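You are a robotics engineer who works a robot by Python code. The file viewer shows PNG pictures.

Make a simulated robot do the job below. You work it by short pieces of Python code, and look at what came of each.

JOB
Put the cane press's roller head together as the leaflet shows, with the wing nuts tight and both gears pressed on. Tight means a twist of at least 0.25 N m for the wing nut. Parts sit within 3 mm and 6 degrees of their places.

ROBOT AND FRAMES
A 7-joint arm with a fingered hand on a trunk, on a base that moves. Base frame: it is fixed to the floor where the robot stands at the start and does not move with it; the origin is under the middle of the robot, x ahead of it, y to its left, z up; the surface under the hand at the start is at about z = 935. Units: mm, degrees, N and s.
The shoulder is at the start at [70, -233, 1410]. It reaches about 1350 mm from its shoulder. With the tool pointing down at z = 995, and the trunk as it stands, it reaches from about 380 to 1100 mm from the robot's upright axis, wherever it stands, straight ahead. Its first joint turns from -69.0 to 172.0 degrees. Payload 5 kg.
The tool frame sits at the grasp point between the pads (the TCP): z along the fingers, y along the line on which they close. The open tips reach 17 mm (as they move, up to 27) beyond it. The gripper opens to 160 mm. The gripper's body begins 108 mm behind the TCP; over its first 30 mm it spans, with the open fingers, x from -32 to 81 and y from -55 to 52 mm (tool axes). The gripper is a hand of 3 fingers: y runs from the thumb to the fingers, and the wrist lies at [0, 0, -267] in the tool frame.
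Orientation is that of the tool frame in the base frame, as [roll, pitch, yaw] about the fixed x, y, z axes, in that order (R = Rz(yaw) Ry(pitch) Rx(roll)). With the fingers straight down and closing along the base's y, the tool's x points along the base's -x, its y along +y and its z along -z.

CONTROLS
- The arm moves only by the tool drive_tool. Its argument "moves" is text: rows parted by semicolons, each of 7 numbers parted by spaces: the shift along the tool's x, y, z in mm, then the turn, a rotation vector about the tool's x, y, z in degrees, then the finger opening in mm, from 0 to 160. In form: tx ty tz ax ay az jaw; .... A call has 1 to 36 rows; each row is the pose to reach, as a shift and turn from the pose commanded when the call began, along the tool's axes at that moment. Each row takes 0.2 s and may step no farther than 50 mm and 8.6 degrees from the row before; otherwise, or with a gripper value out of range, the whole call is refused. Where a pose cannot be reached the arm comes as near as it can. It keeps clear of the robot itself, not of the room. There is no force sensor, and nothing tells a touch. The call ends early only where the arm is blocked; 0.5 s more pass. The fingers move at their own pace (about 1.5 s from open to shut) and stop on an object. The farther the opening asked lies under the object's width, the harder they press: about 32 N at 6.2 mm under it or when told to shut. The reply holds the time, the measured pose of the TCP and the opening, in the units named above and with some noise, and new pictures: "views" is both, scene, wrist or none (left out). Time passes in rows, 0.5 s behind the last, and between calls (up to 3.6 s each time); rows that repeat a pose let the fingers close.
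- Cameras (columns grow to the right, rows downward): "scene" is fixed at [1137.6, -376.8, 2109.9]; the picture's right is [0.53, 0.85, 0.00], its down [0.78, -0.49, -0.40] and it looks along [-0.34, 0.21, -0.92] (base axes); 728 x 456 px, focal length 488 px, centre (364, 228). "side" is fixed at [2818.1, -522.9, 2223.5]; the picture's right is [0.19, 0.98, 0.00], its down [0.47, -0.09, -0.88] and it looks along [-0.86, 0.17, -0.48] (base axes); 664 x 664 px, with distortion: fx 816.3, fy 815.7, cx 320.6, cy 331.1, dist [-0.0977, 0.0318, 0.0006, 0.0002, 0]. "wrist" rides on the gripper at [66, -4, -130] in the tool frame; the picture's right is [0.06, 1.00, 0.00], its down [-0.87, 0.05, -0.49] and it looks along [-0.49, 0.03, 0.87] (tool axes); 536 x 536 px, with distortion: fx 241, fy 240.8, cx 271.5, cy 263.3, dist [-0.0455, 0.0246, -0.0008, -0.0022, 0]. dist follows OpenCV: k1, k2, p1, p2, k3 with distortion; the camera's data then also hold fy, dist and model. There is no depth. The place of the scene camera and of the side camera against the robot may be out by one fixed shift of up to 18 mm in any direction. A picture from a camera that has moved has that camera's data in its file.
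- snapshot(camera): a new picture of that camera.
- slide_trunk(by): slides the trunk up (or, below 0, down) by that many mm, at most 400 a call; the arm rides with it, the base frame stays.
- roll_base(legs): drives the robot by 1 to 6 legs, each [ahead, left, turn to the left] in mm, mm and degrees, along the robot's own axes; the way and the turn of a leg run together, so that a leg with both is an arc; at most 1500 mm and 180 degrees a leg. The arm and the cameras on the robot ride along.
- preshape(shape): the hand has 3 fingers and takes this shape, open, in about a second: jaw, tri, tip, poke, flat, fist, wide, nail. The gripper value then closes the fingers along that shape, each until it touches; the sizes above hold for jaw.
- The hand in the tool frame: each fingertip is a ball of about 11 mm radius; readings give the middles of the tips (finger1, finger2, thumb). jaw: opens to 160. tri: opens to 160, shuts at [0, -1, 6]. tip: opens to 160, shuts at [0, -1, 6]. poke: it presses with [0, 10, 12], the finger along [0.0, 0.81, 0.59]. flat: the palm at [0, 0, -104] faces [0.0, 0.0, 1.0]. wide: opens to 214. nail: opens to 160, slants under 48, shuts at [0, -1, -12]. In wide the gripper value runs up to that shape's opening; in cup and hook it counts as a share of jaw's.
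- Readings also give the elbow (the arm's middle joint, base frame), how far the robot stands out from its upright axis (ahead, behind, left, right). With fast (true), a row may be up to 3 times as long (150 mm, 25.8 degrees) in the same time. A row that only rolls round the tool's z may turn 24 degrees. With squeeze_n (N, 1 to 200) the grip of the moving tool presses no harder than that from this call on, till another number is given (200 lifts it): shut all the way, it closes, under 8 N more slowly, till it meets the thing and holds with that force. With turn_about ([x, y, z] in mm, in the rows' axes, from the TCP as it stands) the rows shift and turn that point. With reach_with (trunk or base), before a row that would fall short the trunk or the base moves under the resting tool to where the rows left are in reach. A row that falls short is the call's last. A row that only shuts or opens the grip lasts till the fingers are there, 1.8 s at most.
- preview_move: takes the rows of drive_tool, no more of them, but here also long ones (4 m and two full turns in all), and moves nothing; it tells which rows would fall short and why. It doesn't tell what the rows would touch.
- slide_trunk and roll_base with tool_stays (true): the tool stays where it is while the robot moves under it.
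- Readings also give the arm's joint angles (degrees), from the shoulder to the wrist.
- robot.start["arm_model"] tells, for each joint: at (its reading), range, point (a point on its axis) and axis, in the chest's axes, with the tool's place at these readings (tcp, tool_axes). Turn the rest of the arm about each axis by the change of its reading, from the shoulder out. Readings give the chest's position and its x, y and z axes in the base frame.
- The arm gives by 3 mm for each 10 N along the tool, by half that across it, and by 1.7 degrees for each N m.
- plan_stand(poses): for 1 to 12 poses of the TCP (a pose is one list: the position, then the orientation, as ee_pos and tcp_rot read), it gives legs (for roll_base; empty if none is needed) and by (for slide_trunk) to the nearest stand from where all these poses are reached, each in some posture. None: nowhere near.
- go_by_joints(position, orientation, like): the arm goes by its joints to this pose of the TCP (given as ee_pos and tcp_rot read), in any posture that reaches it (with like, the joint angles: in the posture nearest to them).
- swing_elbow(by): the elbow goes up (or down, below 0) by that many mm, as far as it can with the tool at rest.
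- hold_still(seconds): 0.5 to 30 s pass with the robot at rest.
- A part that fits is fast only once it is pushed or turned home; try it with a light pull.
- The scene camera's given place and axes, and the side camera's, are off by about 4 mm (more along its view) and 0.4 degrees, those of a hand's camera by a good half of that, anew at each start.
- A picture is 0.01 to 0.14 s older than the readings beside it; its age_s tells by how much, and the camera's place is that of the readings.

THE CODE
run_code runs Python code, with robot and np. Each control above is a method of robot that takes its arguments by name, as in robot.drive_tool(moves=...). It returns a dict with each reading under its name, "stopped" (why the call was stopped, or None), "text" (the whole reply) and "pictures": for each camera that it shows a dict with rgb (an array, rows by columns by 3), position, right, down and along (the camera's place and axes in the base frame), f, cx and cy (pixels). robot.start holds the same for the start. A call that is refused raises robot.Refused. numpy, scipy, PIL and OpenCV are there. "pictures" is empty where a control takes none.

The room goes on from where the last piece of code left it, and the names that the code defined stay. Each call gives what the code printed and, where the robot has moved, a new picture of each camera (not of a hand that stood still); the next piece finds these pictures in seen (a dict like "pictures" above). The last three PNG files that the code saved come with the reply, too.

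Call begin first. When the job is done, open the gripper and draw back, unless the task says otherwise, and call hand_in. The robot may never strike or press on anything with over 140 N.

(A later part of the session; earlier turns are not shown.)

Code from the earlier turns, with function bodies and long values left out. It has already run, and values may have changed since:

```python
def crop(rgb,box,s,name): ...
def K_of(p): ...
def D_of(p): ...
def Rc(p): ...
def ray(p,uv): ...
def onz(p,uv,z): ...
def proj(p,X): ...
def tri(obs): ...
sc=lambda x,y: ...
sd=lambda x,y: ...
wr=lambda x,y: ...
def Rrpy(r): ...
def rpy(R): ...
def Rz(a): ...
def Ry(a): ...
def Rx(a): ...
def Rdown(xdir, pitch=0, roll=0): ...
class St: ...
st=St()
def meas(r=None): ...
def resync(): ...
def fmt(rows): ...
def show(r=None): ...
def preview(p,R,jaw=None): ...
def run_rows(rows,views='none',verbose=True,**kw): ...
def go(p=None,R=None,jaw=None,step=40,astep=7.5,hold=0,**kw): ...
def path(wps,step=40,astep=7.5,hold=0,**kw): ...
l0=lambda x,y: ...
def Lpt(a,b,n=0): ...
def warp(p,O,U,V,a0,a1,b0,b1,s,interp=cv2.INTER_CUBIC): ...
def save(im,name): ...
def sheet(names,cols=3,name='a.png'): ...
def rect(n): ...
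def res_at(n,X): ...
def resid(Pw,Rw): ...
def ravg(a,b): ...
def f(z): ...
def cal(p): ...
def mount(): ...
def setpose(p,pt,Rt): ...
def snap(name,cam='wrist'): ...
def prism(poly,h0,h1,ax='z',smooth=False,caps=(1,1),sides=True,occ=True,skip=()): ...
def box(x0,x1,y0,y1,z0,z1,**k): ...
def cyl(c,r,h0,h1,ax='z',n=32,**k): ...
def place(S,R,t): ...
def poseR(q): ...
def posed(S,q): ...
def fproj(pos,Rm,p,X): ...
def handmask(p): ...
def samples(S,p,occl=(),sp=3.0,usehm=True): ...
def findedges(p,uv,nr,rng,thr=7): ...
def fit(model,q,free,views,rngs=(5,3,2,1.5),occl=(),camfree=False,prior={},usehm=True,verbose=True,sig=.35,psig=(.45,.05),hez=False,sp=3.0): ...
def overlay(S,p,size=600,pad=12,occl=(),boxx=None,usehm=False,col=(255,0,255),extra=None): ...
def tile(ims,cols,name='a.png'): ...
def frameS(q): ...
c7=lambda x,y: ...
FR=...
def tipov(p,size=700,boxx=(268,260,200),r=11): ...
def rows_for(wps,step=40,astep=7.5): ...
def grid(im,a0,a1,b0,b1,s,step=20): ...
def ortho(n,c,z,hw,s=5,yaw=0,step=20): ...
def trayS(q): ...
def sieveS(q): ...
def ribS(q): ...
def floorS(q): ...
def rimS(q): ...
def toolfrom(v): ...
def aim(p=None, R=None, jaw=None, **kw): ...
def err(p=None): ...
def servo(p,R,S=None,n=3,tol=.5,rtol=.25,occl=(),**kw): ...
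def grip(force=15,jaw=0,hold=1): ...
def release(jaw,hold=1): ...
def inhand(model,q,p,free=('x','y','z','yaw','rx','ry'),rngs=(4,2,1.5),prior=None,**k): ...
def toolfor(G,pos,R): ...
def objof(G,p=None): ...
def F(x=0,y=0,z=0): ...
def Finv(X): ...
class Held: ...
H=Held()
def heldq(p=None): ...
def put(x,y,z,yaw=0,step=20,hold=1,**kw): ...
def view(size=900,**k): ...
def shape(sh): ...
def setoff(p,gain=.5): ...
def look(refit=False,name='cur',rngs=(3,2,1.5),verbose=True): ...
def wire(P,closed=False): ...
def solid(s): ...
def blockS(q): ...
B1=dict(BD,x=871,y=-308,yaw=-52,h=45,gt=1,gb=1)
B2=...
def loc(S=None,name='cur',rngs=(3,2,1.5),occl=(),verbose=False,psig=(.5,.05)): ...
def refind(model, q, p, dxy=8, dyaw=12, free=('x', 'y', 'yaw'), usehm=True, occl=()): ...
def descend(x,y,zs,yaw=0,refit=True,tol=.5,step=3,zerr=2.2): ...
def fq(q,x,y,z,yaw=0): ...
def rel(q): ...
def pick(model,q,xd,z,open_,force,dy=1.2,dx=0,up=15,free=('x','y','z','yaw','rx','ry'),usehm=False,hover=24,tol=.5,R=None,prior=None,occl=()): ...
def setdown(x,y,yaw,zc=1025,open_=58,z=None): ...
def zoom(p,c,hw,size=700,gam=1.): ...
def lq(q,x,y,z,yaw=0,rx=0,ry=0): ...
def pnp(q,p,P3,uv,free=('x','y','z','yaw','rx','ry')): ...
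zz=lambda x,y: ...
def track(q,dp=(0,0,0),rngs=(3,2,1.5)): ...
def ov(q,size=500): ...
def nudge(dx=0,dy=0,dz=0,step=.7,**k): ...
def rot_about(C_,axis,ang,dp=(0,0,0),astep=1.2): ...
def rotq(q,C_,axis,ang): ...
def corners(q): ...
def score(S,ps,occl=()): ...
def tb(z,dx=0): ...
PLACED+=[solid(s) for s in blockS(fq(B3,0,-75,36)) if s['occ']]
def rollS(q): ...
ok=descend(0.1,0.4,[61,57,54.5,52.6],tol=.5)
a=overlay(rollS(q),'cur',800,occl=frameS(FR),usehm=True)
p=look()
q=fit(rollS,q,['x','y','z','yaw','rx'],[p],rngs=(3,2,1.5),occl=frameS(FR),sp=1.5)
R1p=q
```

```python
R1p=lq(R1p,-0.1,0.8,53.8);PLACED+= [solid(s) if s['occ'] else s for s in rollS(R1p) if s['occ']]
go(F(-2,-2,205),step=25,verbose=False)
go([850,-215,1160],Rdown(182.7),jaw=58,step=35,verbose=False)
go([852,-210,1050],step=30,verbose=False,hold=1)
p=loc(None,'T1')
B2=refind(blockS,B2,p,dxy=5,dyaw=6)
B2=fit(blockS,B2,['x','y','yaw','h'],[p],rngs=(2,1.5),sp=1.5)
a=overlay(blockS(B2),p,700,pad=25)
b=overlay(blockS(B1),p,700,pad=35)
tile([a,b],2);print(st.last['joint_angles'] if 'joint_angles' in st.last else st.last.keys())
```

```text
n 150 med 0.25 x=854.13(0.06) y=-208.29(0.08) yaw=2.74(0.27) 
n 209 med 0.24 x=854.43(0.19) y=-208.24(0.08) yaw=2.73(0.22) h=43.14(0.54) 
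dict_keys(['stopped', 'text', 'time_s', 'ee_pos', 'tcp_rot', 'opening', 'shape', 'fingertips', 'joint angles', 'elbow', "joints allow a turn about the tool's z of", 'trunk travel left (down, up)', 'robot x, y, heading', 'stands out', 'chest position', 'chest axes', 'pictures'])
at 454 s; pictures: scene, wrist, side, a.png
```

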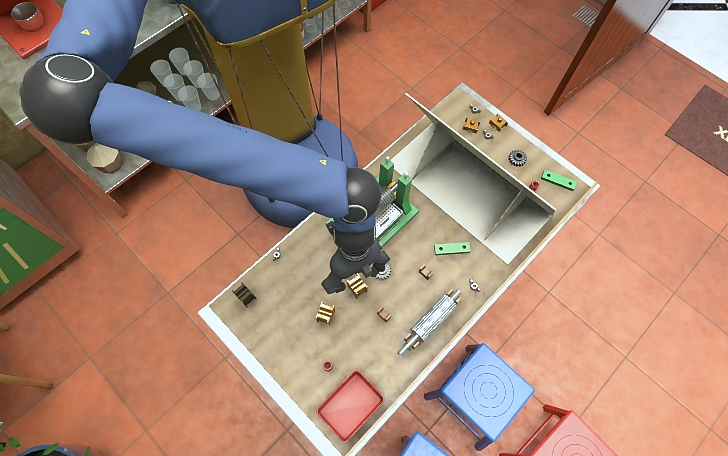

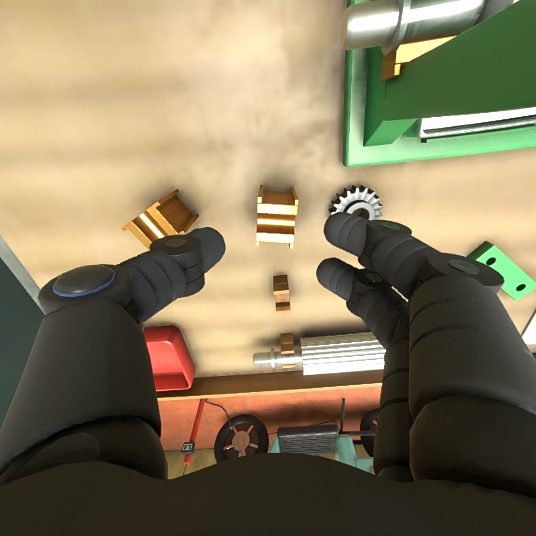

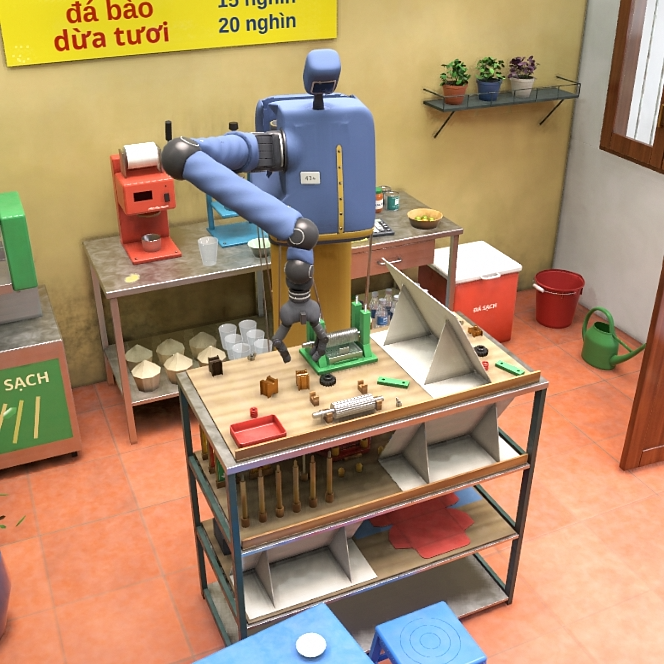

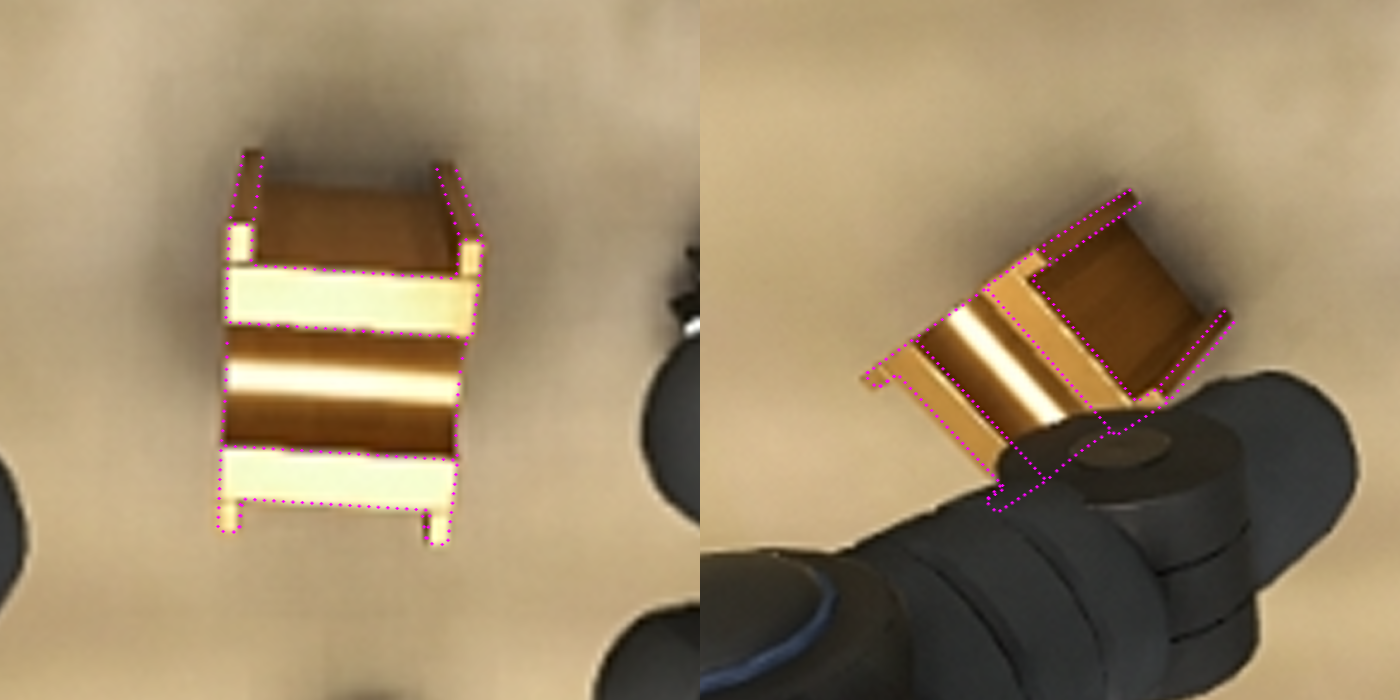

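```python
B2['h']=43.6
B1=refind(blockS,dict(B1,h=43.6),p,dxy=5,dyaw=8)
pick(blockS,B2,180+B2['yaw'],977.5,52,14,dy=1.3,dx=0,up=18,hover=40,usehm=True,tol=.6)
```

```text
n 133 med 0.22 x=871.63(0.09) y=-309.09(0.09) yaw=-51.52(0.30) 
 err [-0.43  1.51  0.16 -0.17 -0.31 -0.13]
 err [ 1.   -0.33 -0.74 -0.17 -0.28 -0.15]
 err [ 0.27 -0.37  0.05 -0.13 -0.02 -0.15]
 err [ 0.1  -0.9  -0.72 -0.12 -0.03 -0.19]
 err [-0.41  0.74  0.42  0.19  0.26  0.19]
 err [-0.45  0.54  0.77  0.2   0.26  0.18]
grip: open 29.5 tips [ 14.8  21.7   6.4 -14.7  21.9   5.5   0.4 -27.1   3.6] pos err [-1.14 -1.62 -0.88]
n 264 med 0.24 x=854.59(0.33) y=-210.19(0.19) z=965.86(0.29) yaw=2.99(0.18) rx=-0.49(0.28) ry=-0.29(0.30) 
G [-0.54 -2.82 30.17] open 28.6
at 463 s; pictures: scene, wrist, side, a.png
```

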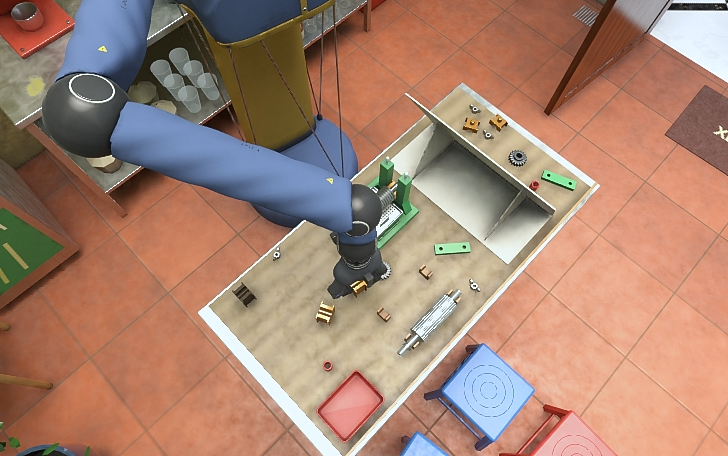

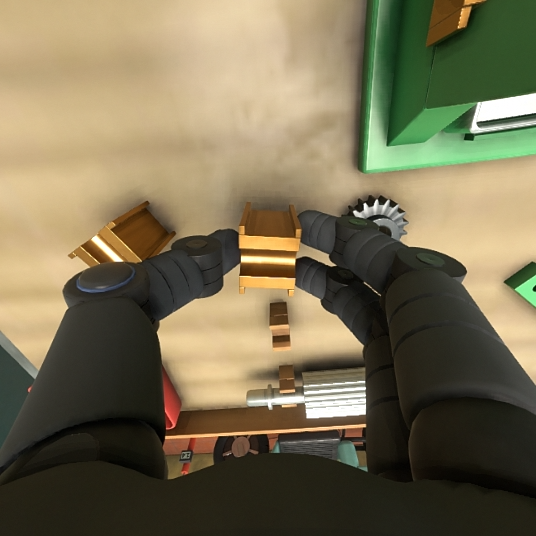

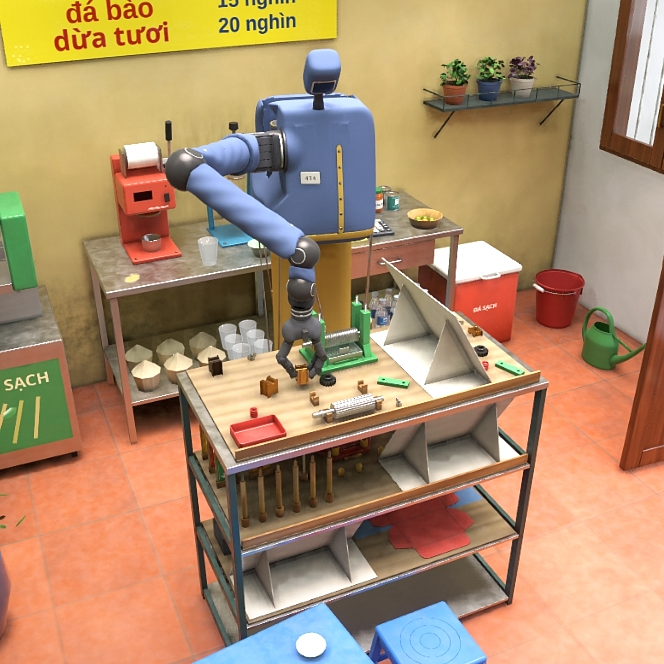

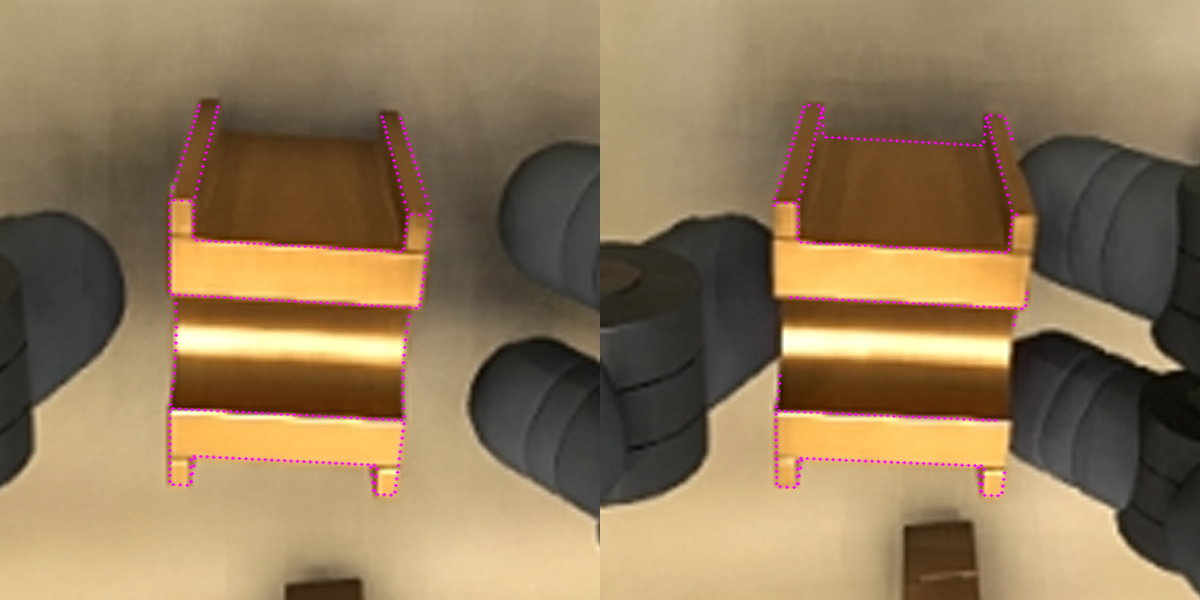

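```python
go([st.p[0],st.p[1],1185],step=25,verbose=False)
put(0,75.15,185,step=25)
look(True)
put(0,75.15,160,step=8);look(True)
put(0,75.15,150,step=5);look(True)
put(0,75.15,147,step=3);look(True)
save(view(900),'a.png')
```

```text
part [ -2.52  75.06 184.24] yaw -0.03 tilt [0.62 0.48] | G [-0.17 -3.17 30.29] off [-3.37 -1.14 -1.88] open 28.3
 part [ -0.97  74.99 160.06] yaw -0.03 tilt [0.87 0.42] | G [ 0.33 -3.38 30.05] off [-3.64 -1.04 -2.05] open 28.3
 part [  0.35  74.27 149.9 ] yaw -0.14 tilt [-0.02  0.03] | G [ 0.45 -3.5  29.96] off [-3.23 -1.87 -2.23] open 28.3
 part [  0.34  75.37 147.04] yaw -0.15 tilt [0.03 0.14] | G [ 0.45 -3.54 29.94] off [-2.85 -1.59 -2.21] open 28.3
at 471 s; pictures: scene, wrist, side, a.png
```

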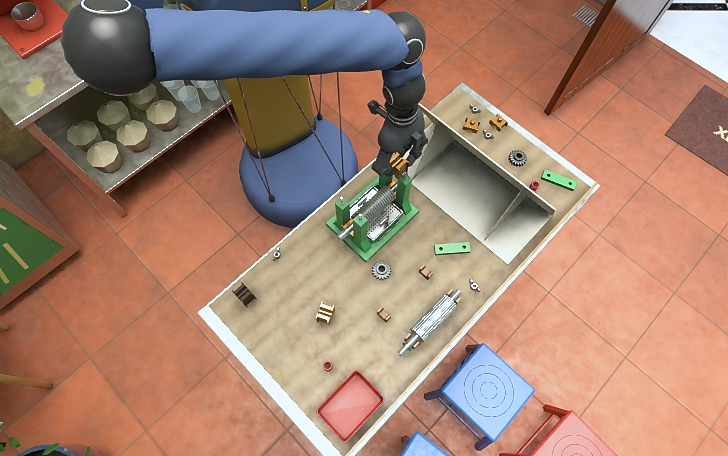

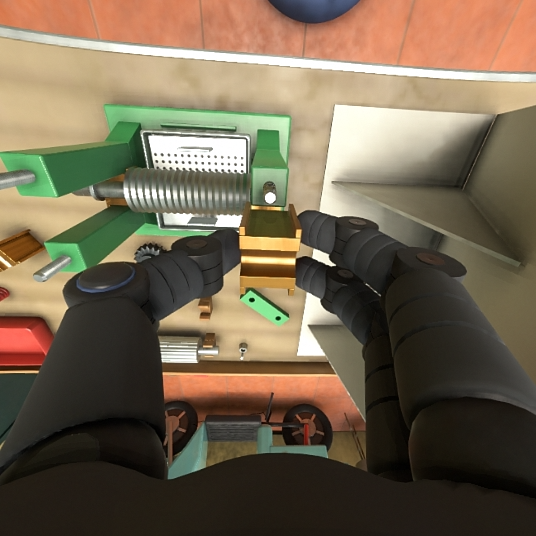

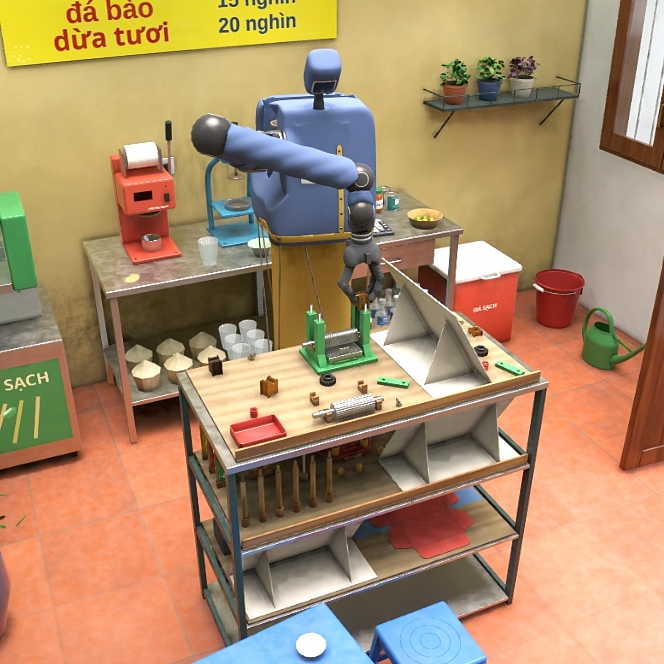

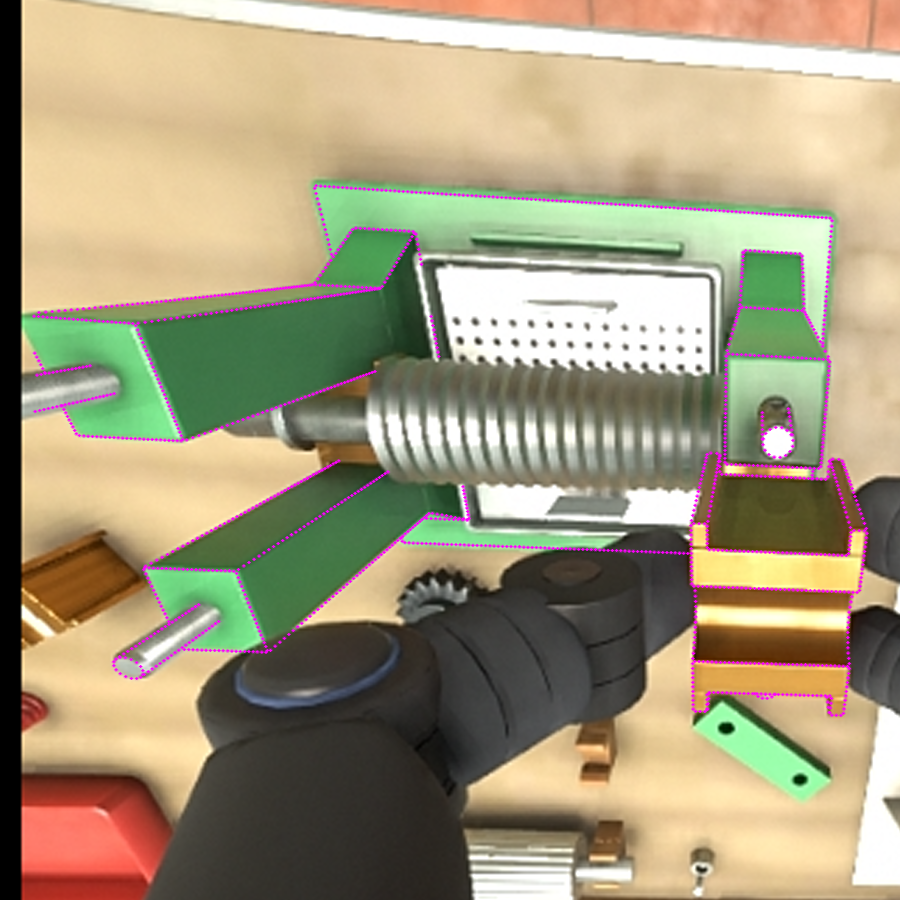

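```python
ok=descend(0,75.15,[144.5,142,139,134],tol=.5,refit=False,step=1.5)
print(ok)
save(view(900,boxx=(270,240,90)),'a.png')
```

```text
part [ -0.32  75.58 144.92] yaw 0.42 tilt [0.07 0.08] | G  off [-3.15 -1.12 -1.8 ] open 28.3
 part [  0.05  74.91 141.76] yaw -0.17 tilt [ 0.12 -0.  ] | G  off [-3.03 -1.36 -2.04] open 28.3
 part [  0.22  74.86 138.95] yaw -0.15 tilt [ 0.18 -0.  ] | G  off [-2.71 -1.65 -2.1 ] open 28.3
 part [ -0.54  75.49 134.07] yaw 0.19 tilt [-0.16 -0.12] | G  off [-3.34 -1.36 -2.03] open 28.3
 part [  0.39  75.47 134.47] yaw 0.22 tilt [-0.14 -0.14] | G  off [-3.04 -1.12 -1.55] open 28.3
True
at 475 s; pictures: scene, wrist, side, a.png
```

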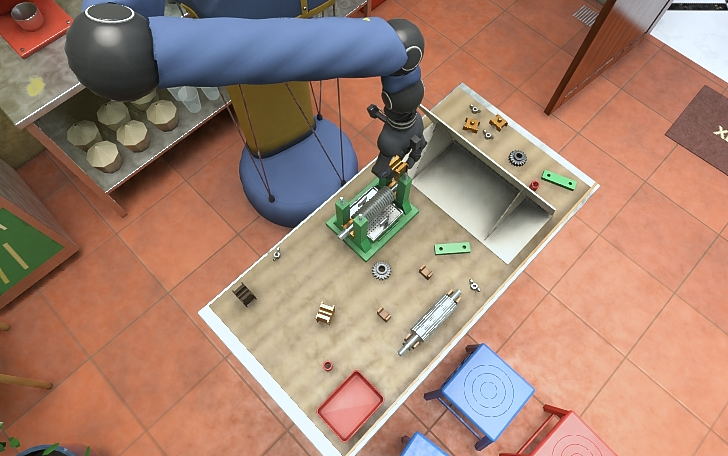

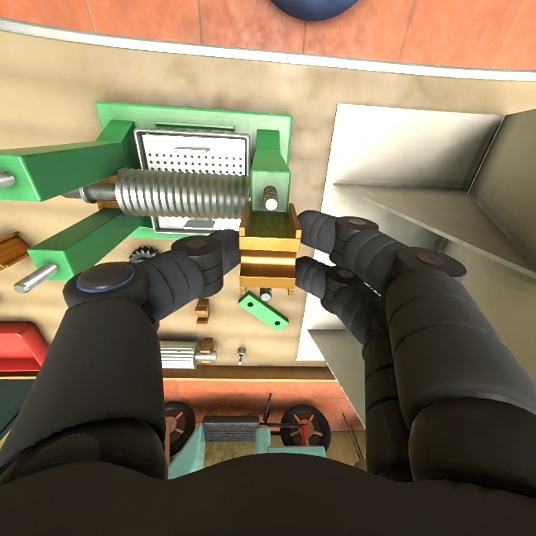

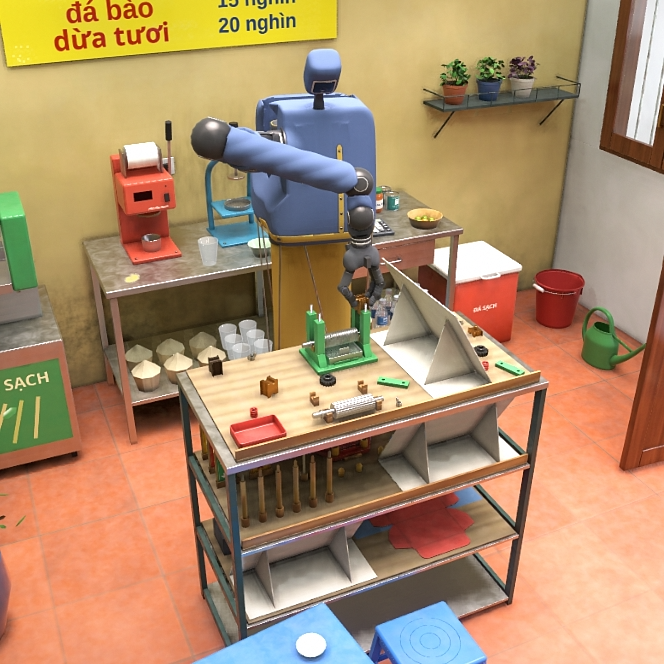

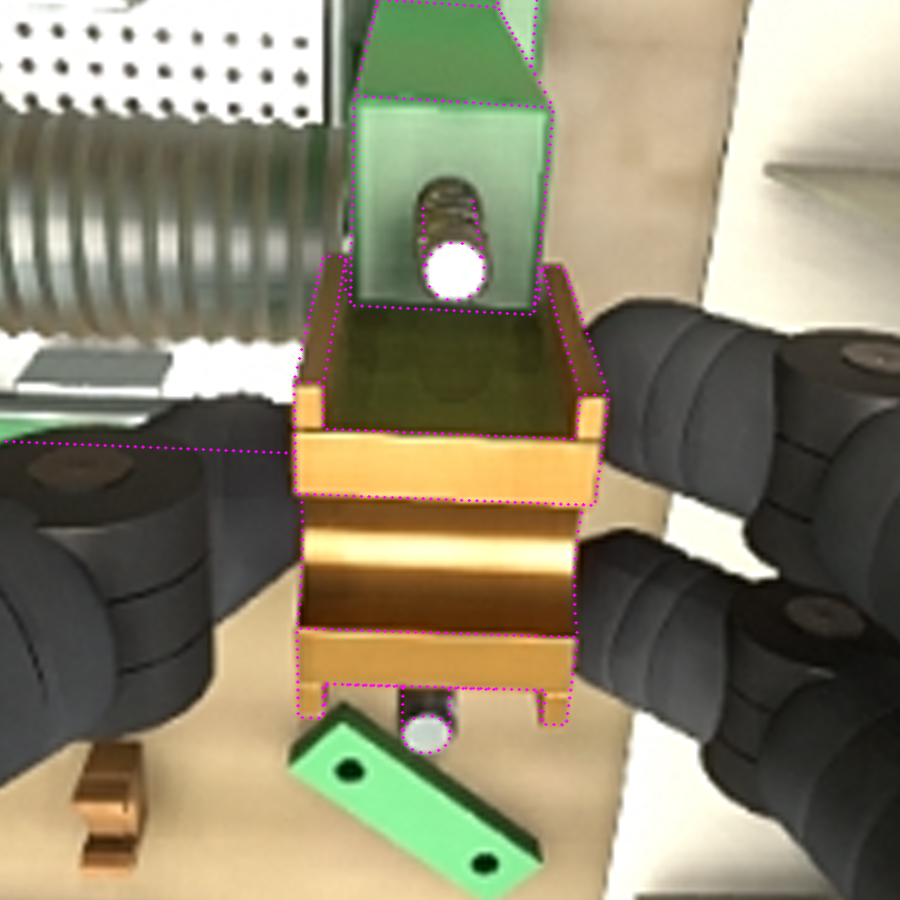

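```python
ok=descend(0,75.15,[126,116,104,92,80,70,64,61],tol=.7,refit=False,step=3)
print(ok)
save(view(900,boxx=(270,240,130)),'a.png')
```

```text
part [ -0.15  75.42 125.64] yaw 0.20 tilt [-0.14 -0.12] | G  off [-3.27 -0.92 -1.91] open 28.3
 part [ -0.2   74.95 116.8 ] yaw -0.20 tilt [0.16 0.09] | G  off [-3.37 -1.06 -1.11] open 28.3
 part [ -0.26  74.82 103.41] yaw -0.25 tilt [0.26 0.11] | G  off [-3.48 -1.34 -1.71] open 28.3
 part [ 0.12 74.75 91.09] yaw 0.06 tilt [-0.03  0.04] | G  off [-3.38 -1.72 -2.62] open 28.3
 part [ 0.33 75.34 79.85] yaw 0.04 tilt [-0.01  0.06] | G  off [-3.05 -1.49 -2.77] open 28.3
 part [-0.4  75.34 70.74] yaw 0.03 tilt [-0.01  0.01] | G  off [-3.45 -1.29 -2.03] open 28.3
 part [ 0.12 75.81 64.04] yaw 0.06 tilt [-0.05  0.03] | G  off [-3.36 -0.62 -2.  ] open 28.3
 part [ 0.32 74.92 62.74] yaw 0.07 tilt [-0.03  0.07] | G  off [-3.07 -0.82 -0.26] open 28.3
True
at 484 s; pictures: scene, wrist, side, a.png
```

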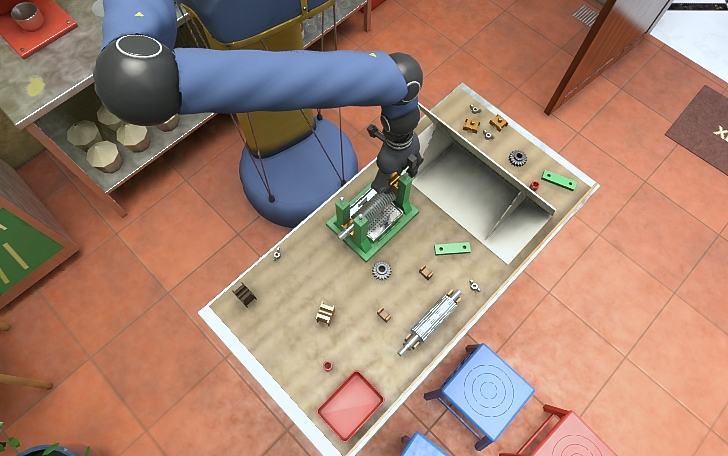

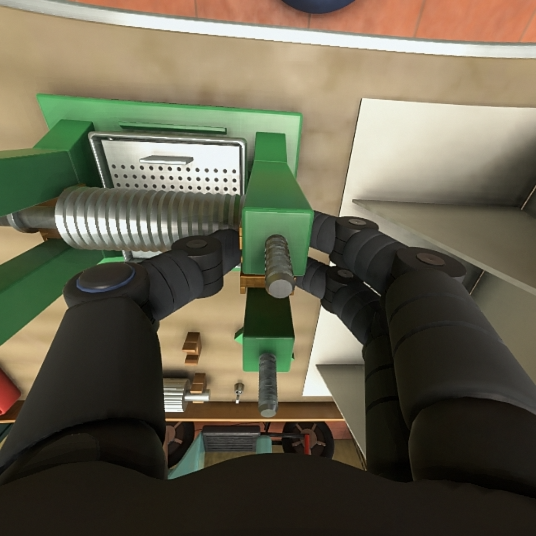

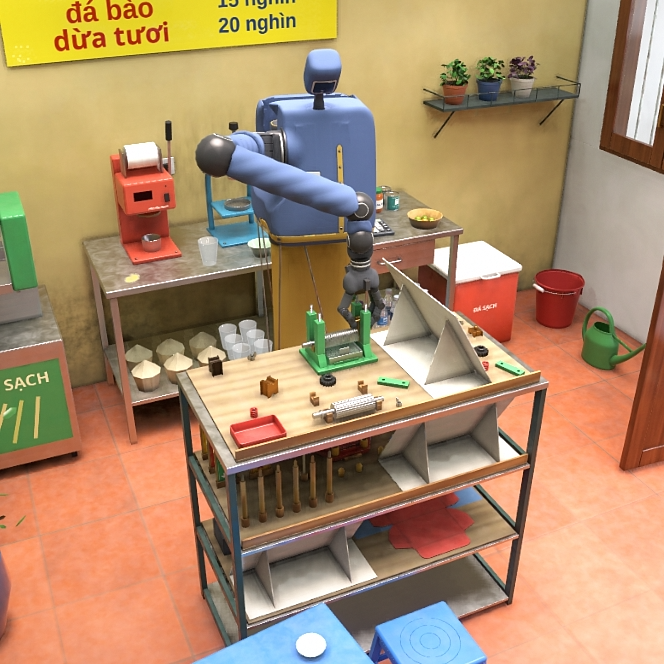

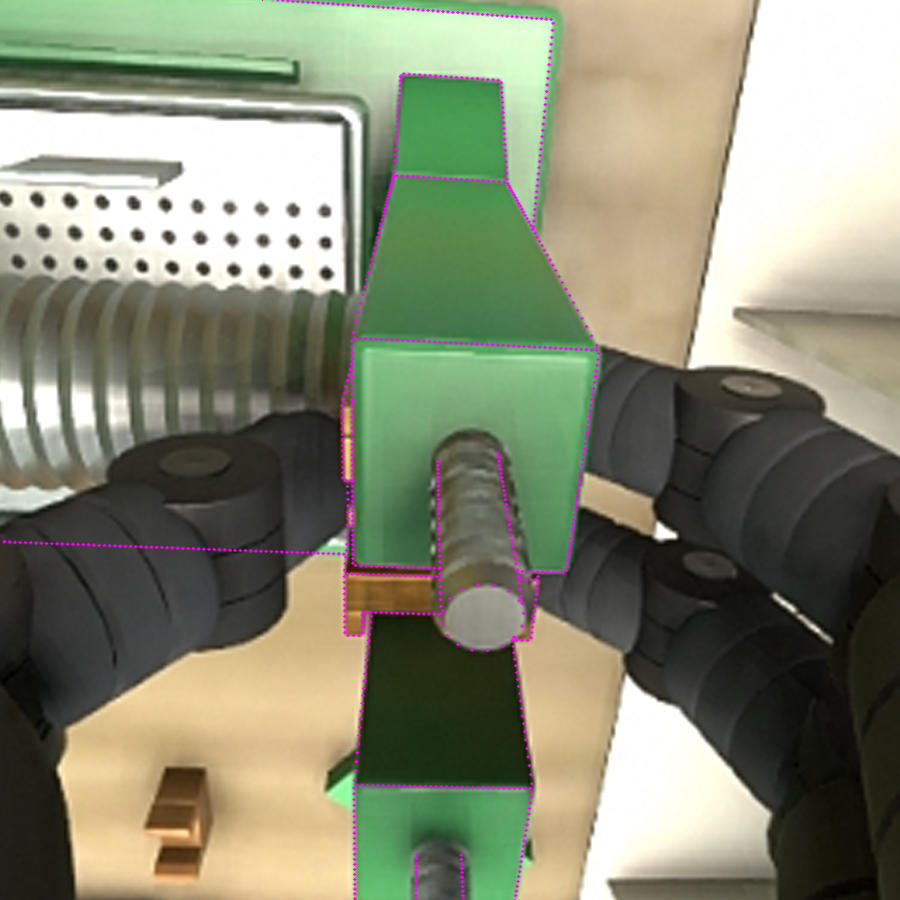

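```python
nudge(dz=2)
release(42)
qb=dict(H.dims);H.model=None
go(st.p+[0,0,20],step=5,verbose=False,hold=1);look()
go(st.p+[0,0,85],step=12,verbose=False,hold=1);look()
go(F(0,20,200),step=20,verbose=False,hold=1);p=look(name='V1')
q=lq(qb,0,75.15,56)
a=overlay(blockS(q),p,700,occl=frameS(FR)+PLACED,pad=25)
q=fit(blockS,q,['x','y','z'],[p],rngs=(3,2,1.5),occl=frameS(FR)+PLACED,sp=1.2,prior=dict(x=1,y=1,z=5));print(rel(q))
tile([a,overlay(blockS(q),p,700,occl=frameS(FR)+PLACED,pad=25)],2)
```

```text
release: open 41.9
 tool in frame [ -0.3   77.84 112.56] vis-read [-0.49  0.25 -0.95] off [-3.57 -0.55 -2.48]
 tool in frame [ -0.76  77.64 198.75] vis-read [-0.81 -0.77 -0.21] off [-4.02 -0.76 -1.29]
 tool in frame [ -4.86  20.18 197.57] vis-read [-0.42 -0.28 -0.35] off [-4.86  0.18 -2.43]
n 79 med 0.14 x=697.34(0.41) y=-0.13(0.49) z=1016.52(1.81) 
(array([-0.05, 74.96, 55.56]), 0.0, 0, 0)
at 490 s; pictures: scene, wrist, side, a.png
```

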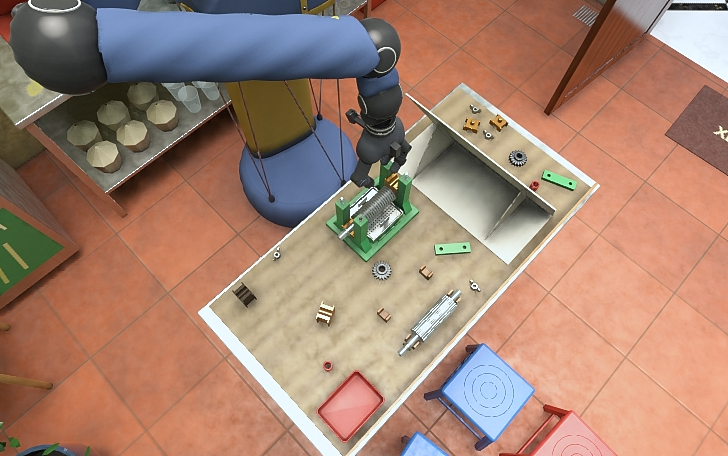

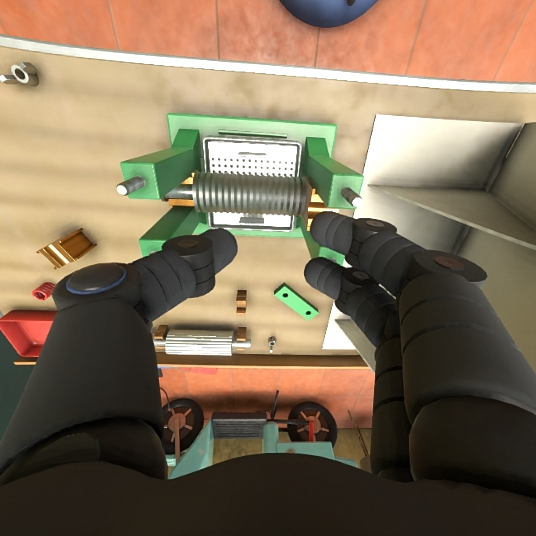

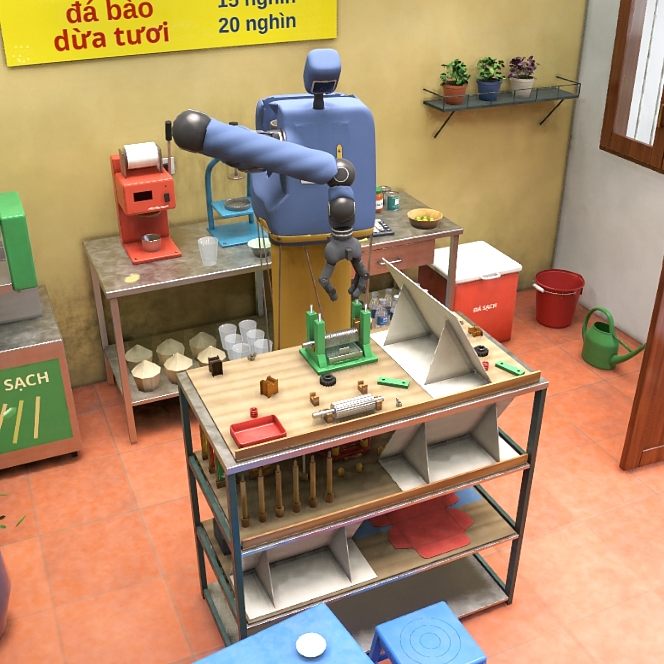

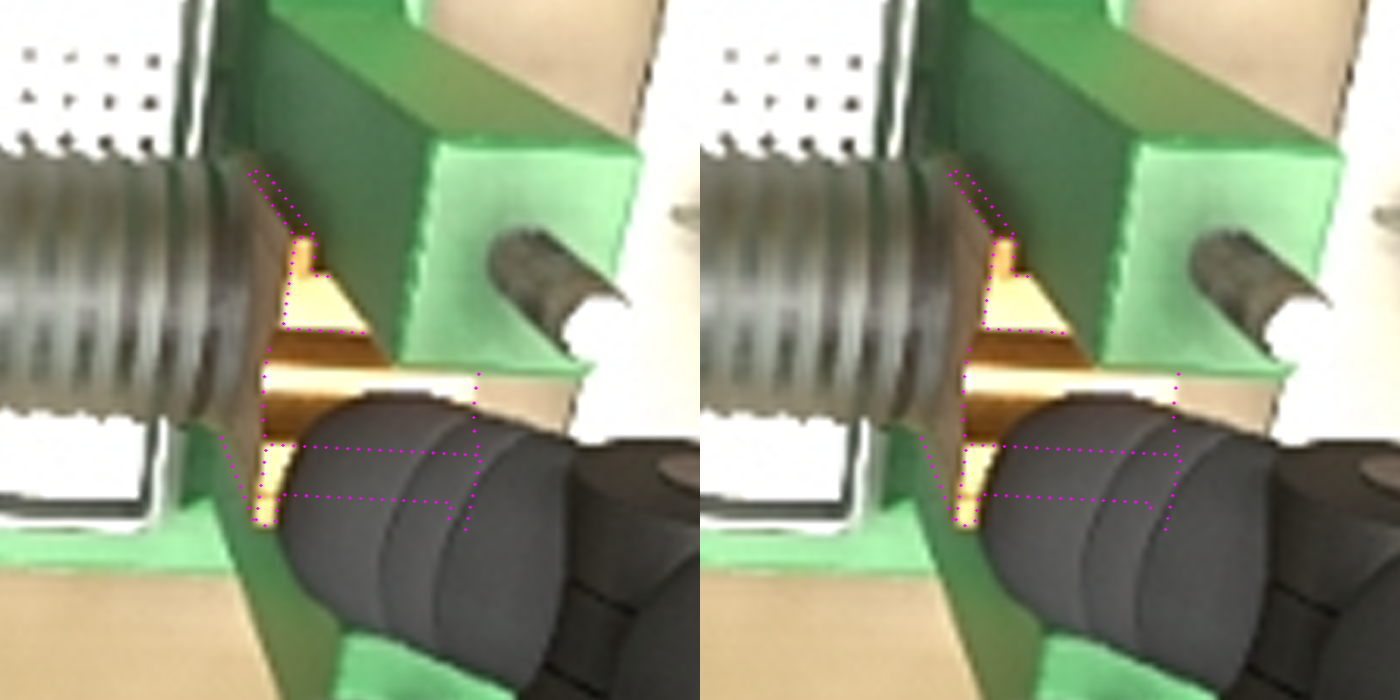

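```python
PLACED+=[s for s in blockS(lq(qb,0,75.0,55.8)) if s['occ']]
go([790,-200,1175],Rdown(170),jaw=52,step=35,verbose=False)
go([871,-309,1100],Rdown(128.5),step=35,verbose=False)
go([871,-309,1045],step=30,verbose=False,hold=1)
print(st.last['joint angles'])
p=loc(None,'T2')
B1=refind(blockS,B1,p,dxy=4,dyaw=4)
pick(blockS,B1,180+B1['yaw'],977.5,52,14,dy=1.8,dx=0,up=18,hover=35,usehm=True,tol=.7)
```

```text
[108.0, 35.9, -123.3, 86.7, -68.2, 15.3, 100.9]
n 158 med 0.25 x=871.68(0.07) y=-308.69(0.07) yaw=-51.29(0.24) 
 err [-0.91  0.7   1.07 -0.01 -0.23 -0.02]
 err [ 2.47 -0.42  0.33  0.05  0.06  0.07]
 err [-0.27  0.37 -0.34  0.03  0.    0.01]
grip: open 27.6 tips [ 15.4  21.9   6.2 -15.   22.2   6.   -0.6 -27.2   5.3] pos err [-0.17 -0.69 -1.18]
n 291 med 0.29 x=872.87(0.16) y=-307.68(0.15) z=966.83(0.24) yaw=-50.91(0.17) rx=-0.30(0.24) ry=0.87(0.15) 
G [ 0.5  -1.73 29.51] open 27.6
at 502 s; pictures: scene, wrist, side, a.png
```

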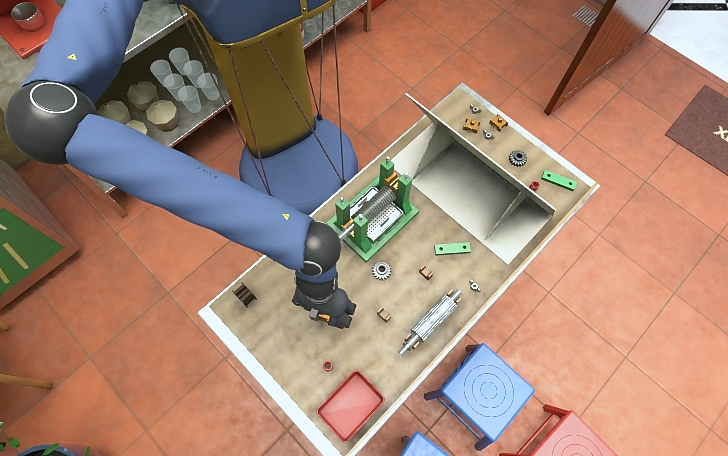

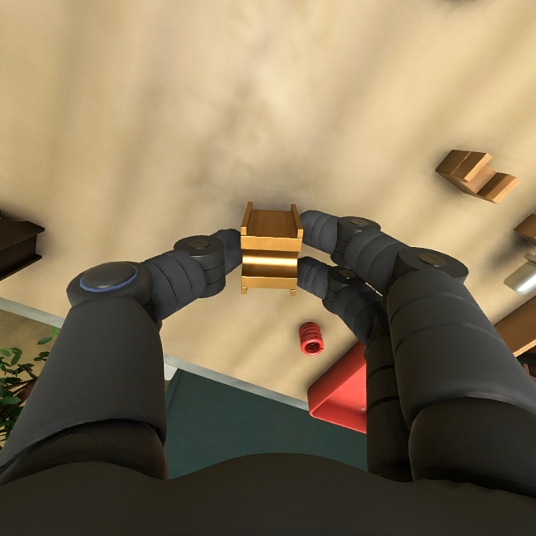

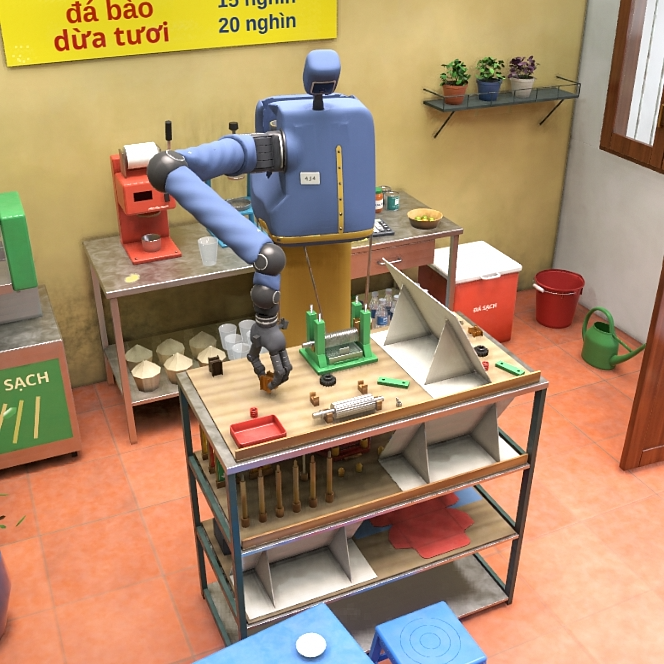

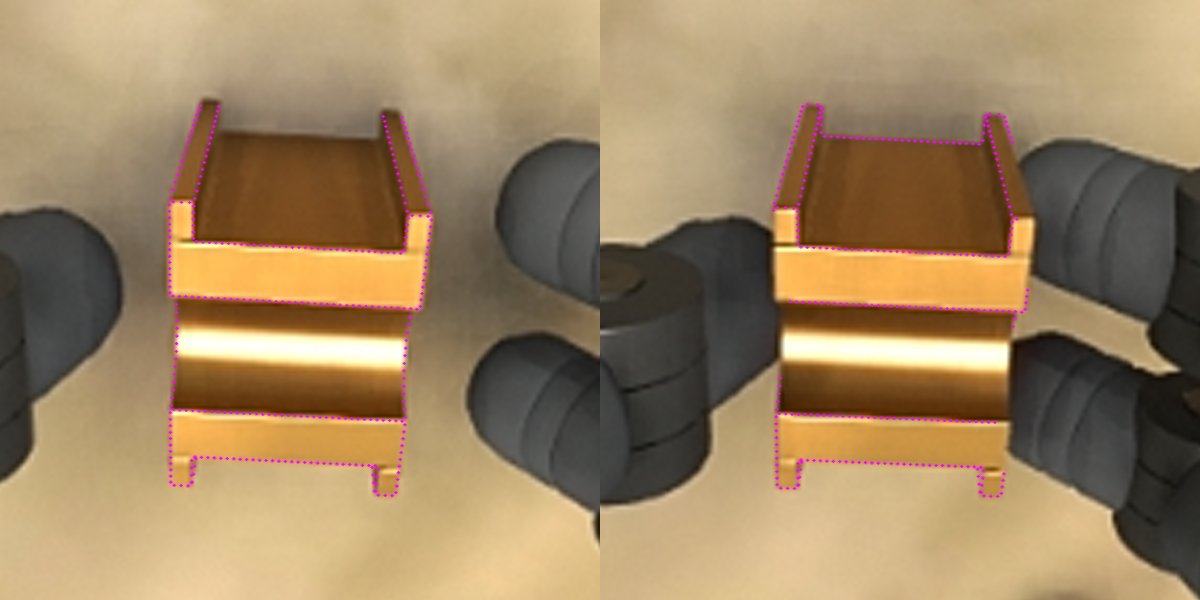

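```python
go([st.p[0],st.p[1],1185],step=25,verbose=False)
put(0,-75.15,185,step=25,astep=6)
look(True)
put(0,-75.15,160,step=8);look(True)
put(0,-75.15,150,step=5);look(True)
put(0,-75.15,147,step=3);look(True)
save(view(900),'a.png')
```

```text
part [ -2.59 -76.05 183.45] yaw 0.06 tilt [0.33 0.06] | G [ 0.59 -1.56 29.56] off [-2.12 -1.95 -2.04] open 27.6
 part [ -0.46 -74.9  159.56] yaw -0.03 tilt [-0.26 -0.09] | G [ 0.57 -1.5  29.54] off [-2.72 -1.75 -2.49] open 27.6
 part [  0.22 -74.58 149.8 ] yaw -0.09 tilt [-0.2  -0.17] | G [ 0.6  -1.48 29.56] off [-2.6  -1.26 -2.67] open 27.6
 part [  0.74 -75.34 147.26] yaw -0.05 tilt [ 0.26 -0.  ] | G [ 0.62 -1.42 29.57] off [-1.72 -1.48 -2.41] open 27.6
at 509 s; pictures: scene, wrist, side, a.png
```

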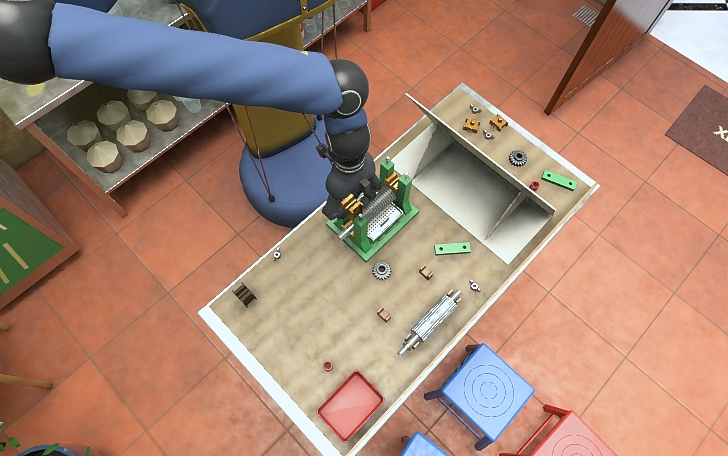

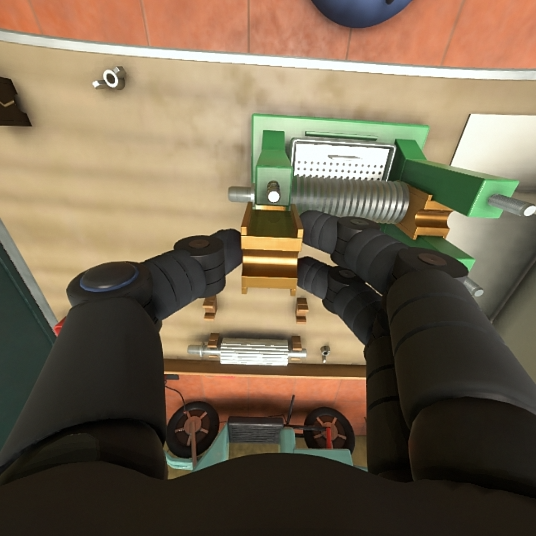

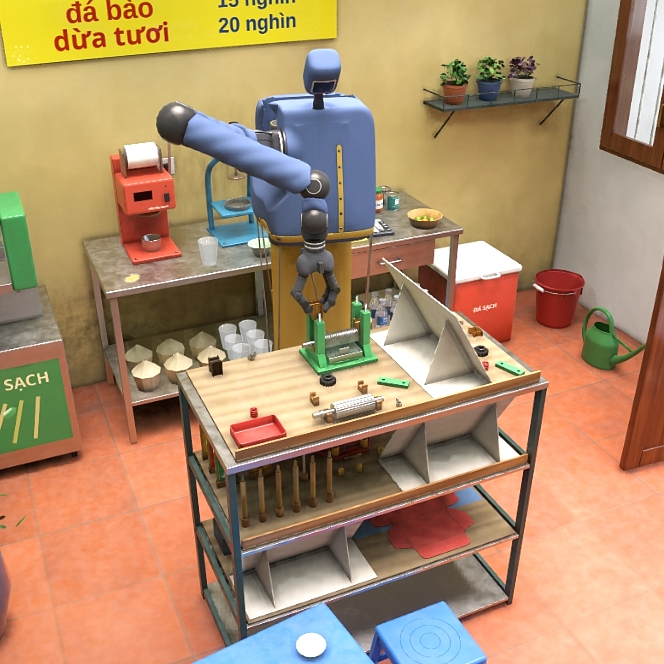

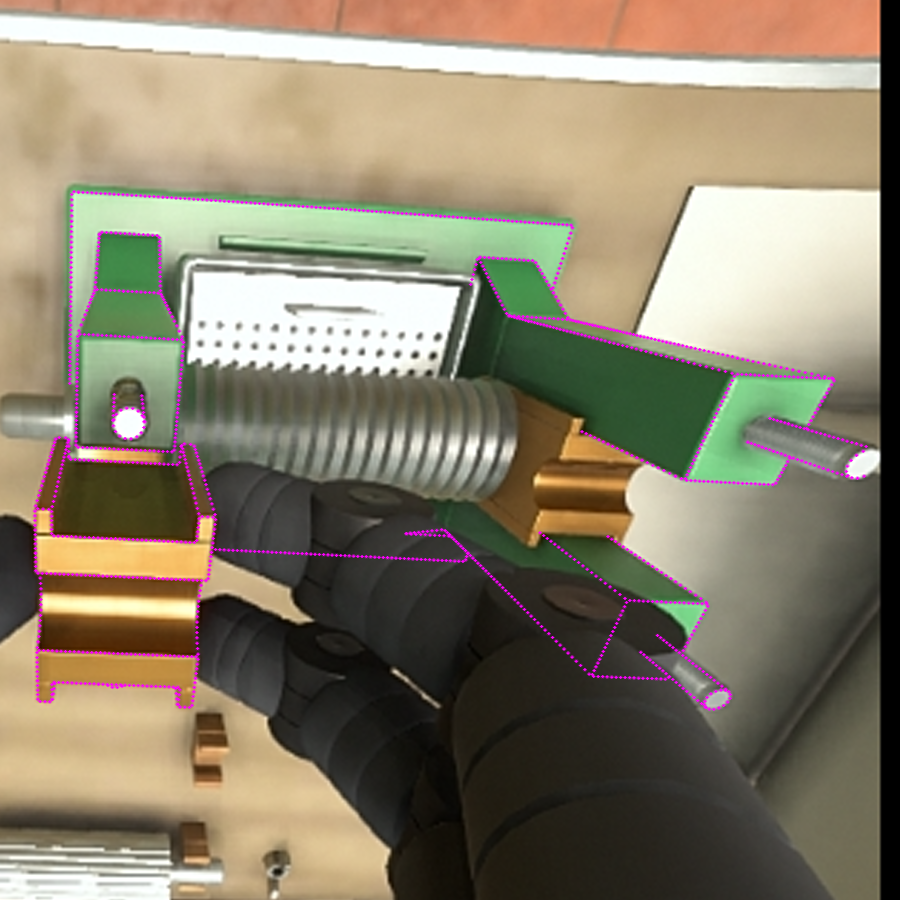

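```python
ok=descend(0,-75.15,[146,144.5,142,139,134],tol=.5,refit=False,step=1.5)
print(ok)
p=look(True)
save(view(900,boxx=(270,240,90)),'a.png')
```

```text
part [ -0.22 -75.52 144.95] yaw -0.05 tilt [ 0.27 -0.  ] | G  off [-1.8  -1.85 -3.46] open 27.6
 part [ -0.1  -74.89 144.55] yaw -0.05 tilt [0.27 0.03] | G  off [-1.76 -1.58 -3.4 ] open 27.6
 part [ -0.8  -75.02 142.57] yaw -0.06 tilt [0.28 0.01] | G  off [-2.41 -1.44 -2.84] open 27.6
 part [ -0.36 -75.51 142.28] yaw -0.06 tilt [-0.43 -0.02] | G  off [-2.99 -1.81 -2.56] open 27.6
 part [  0.86 -75.45 139.78] yaw -0.05 tilt [-0.27 -0.05] | G  off [-2.27 -2.13 -1.78] open 27.3
 part [ -0.19 -74.83 137.8 ] yaw -0.06 tilt [0.15 0.16] | G  off [-2.39 -1.73 -2.98] open 27.3
 part [ -0.3  -75.04 134.08] yaw -0.05 tilt [0.12 0.15] | G  off [-2.62 -1.54 -2.91] open 27.3
True
 part [  0.01 -75.34 133.83] yaw -0.02 tilt [-0.02  0.63] | G [ 0.31 -1.72 29.82] off [-2.63 -1.55 -2.9 ] open 27.3
at 514 s; pictures: scene, wrist, side, a.png
```

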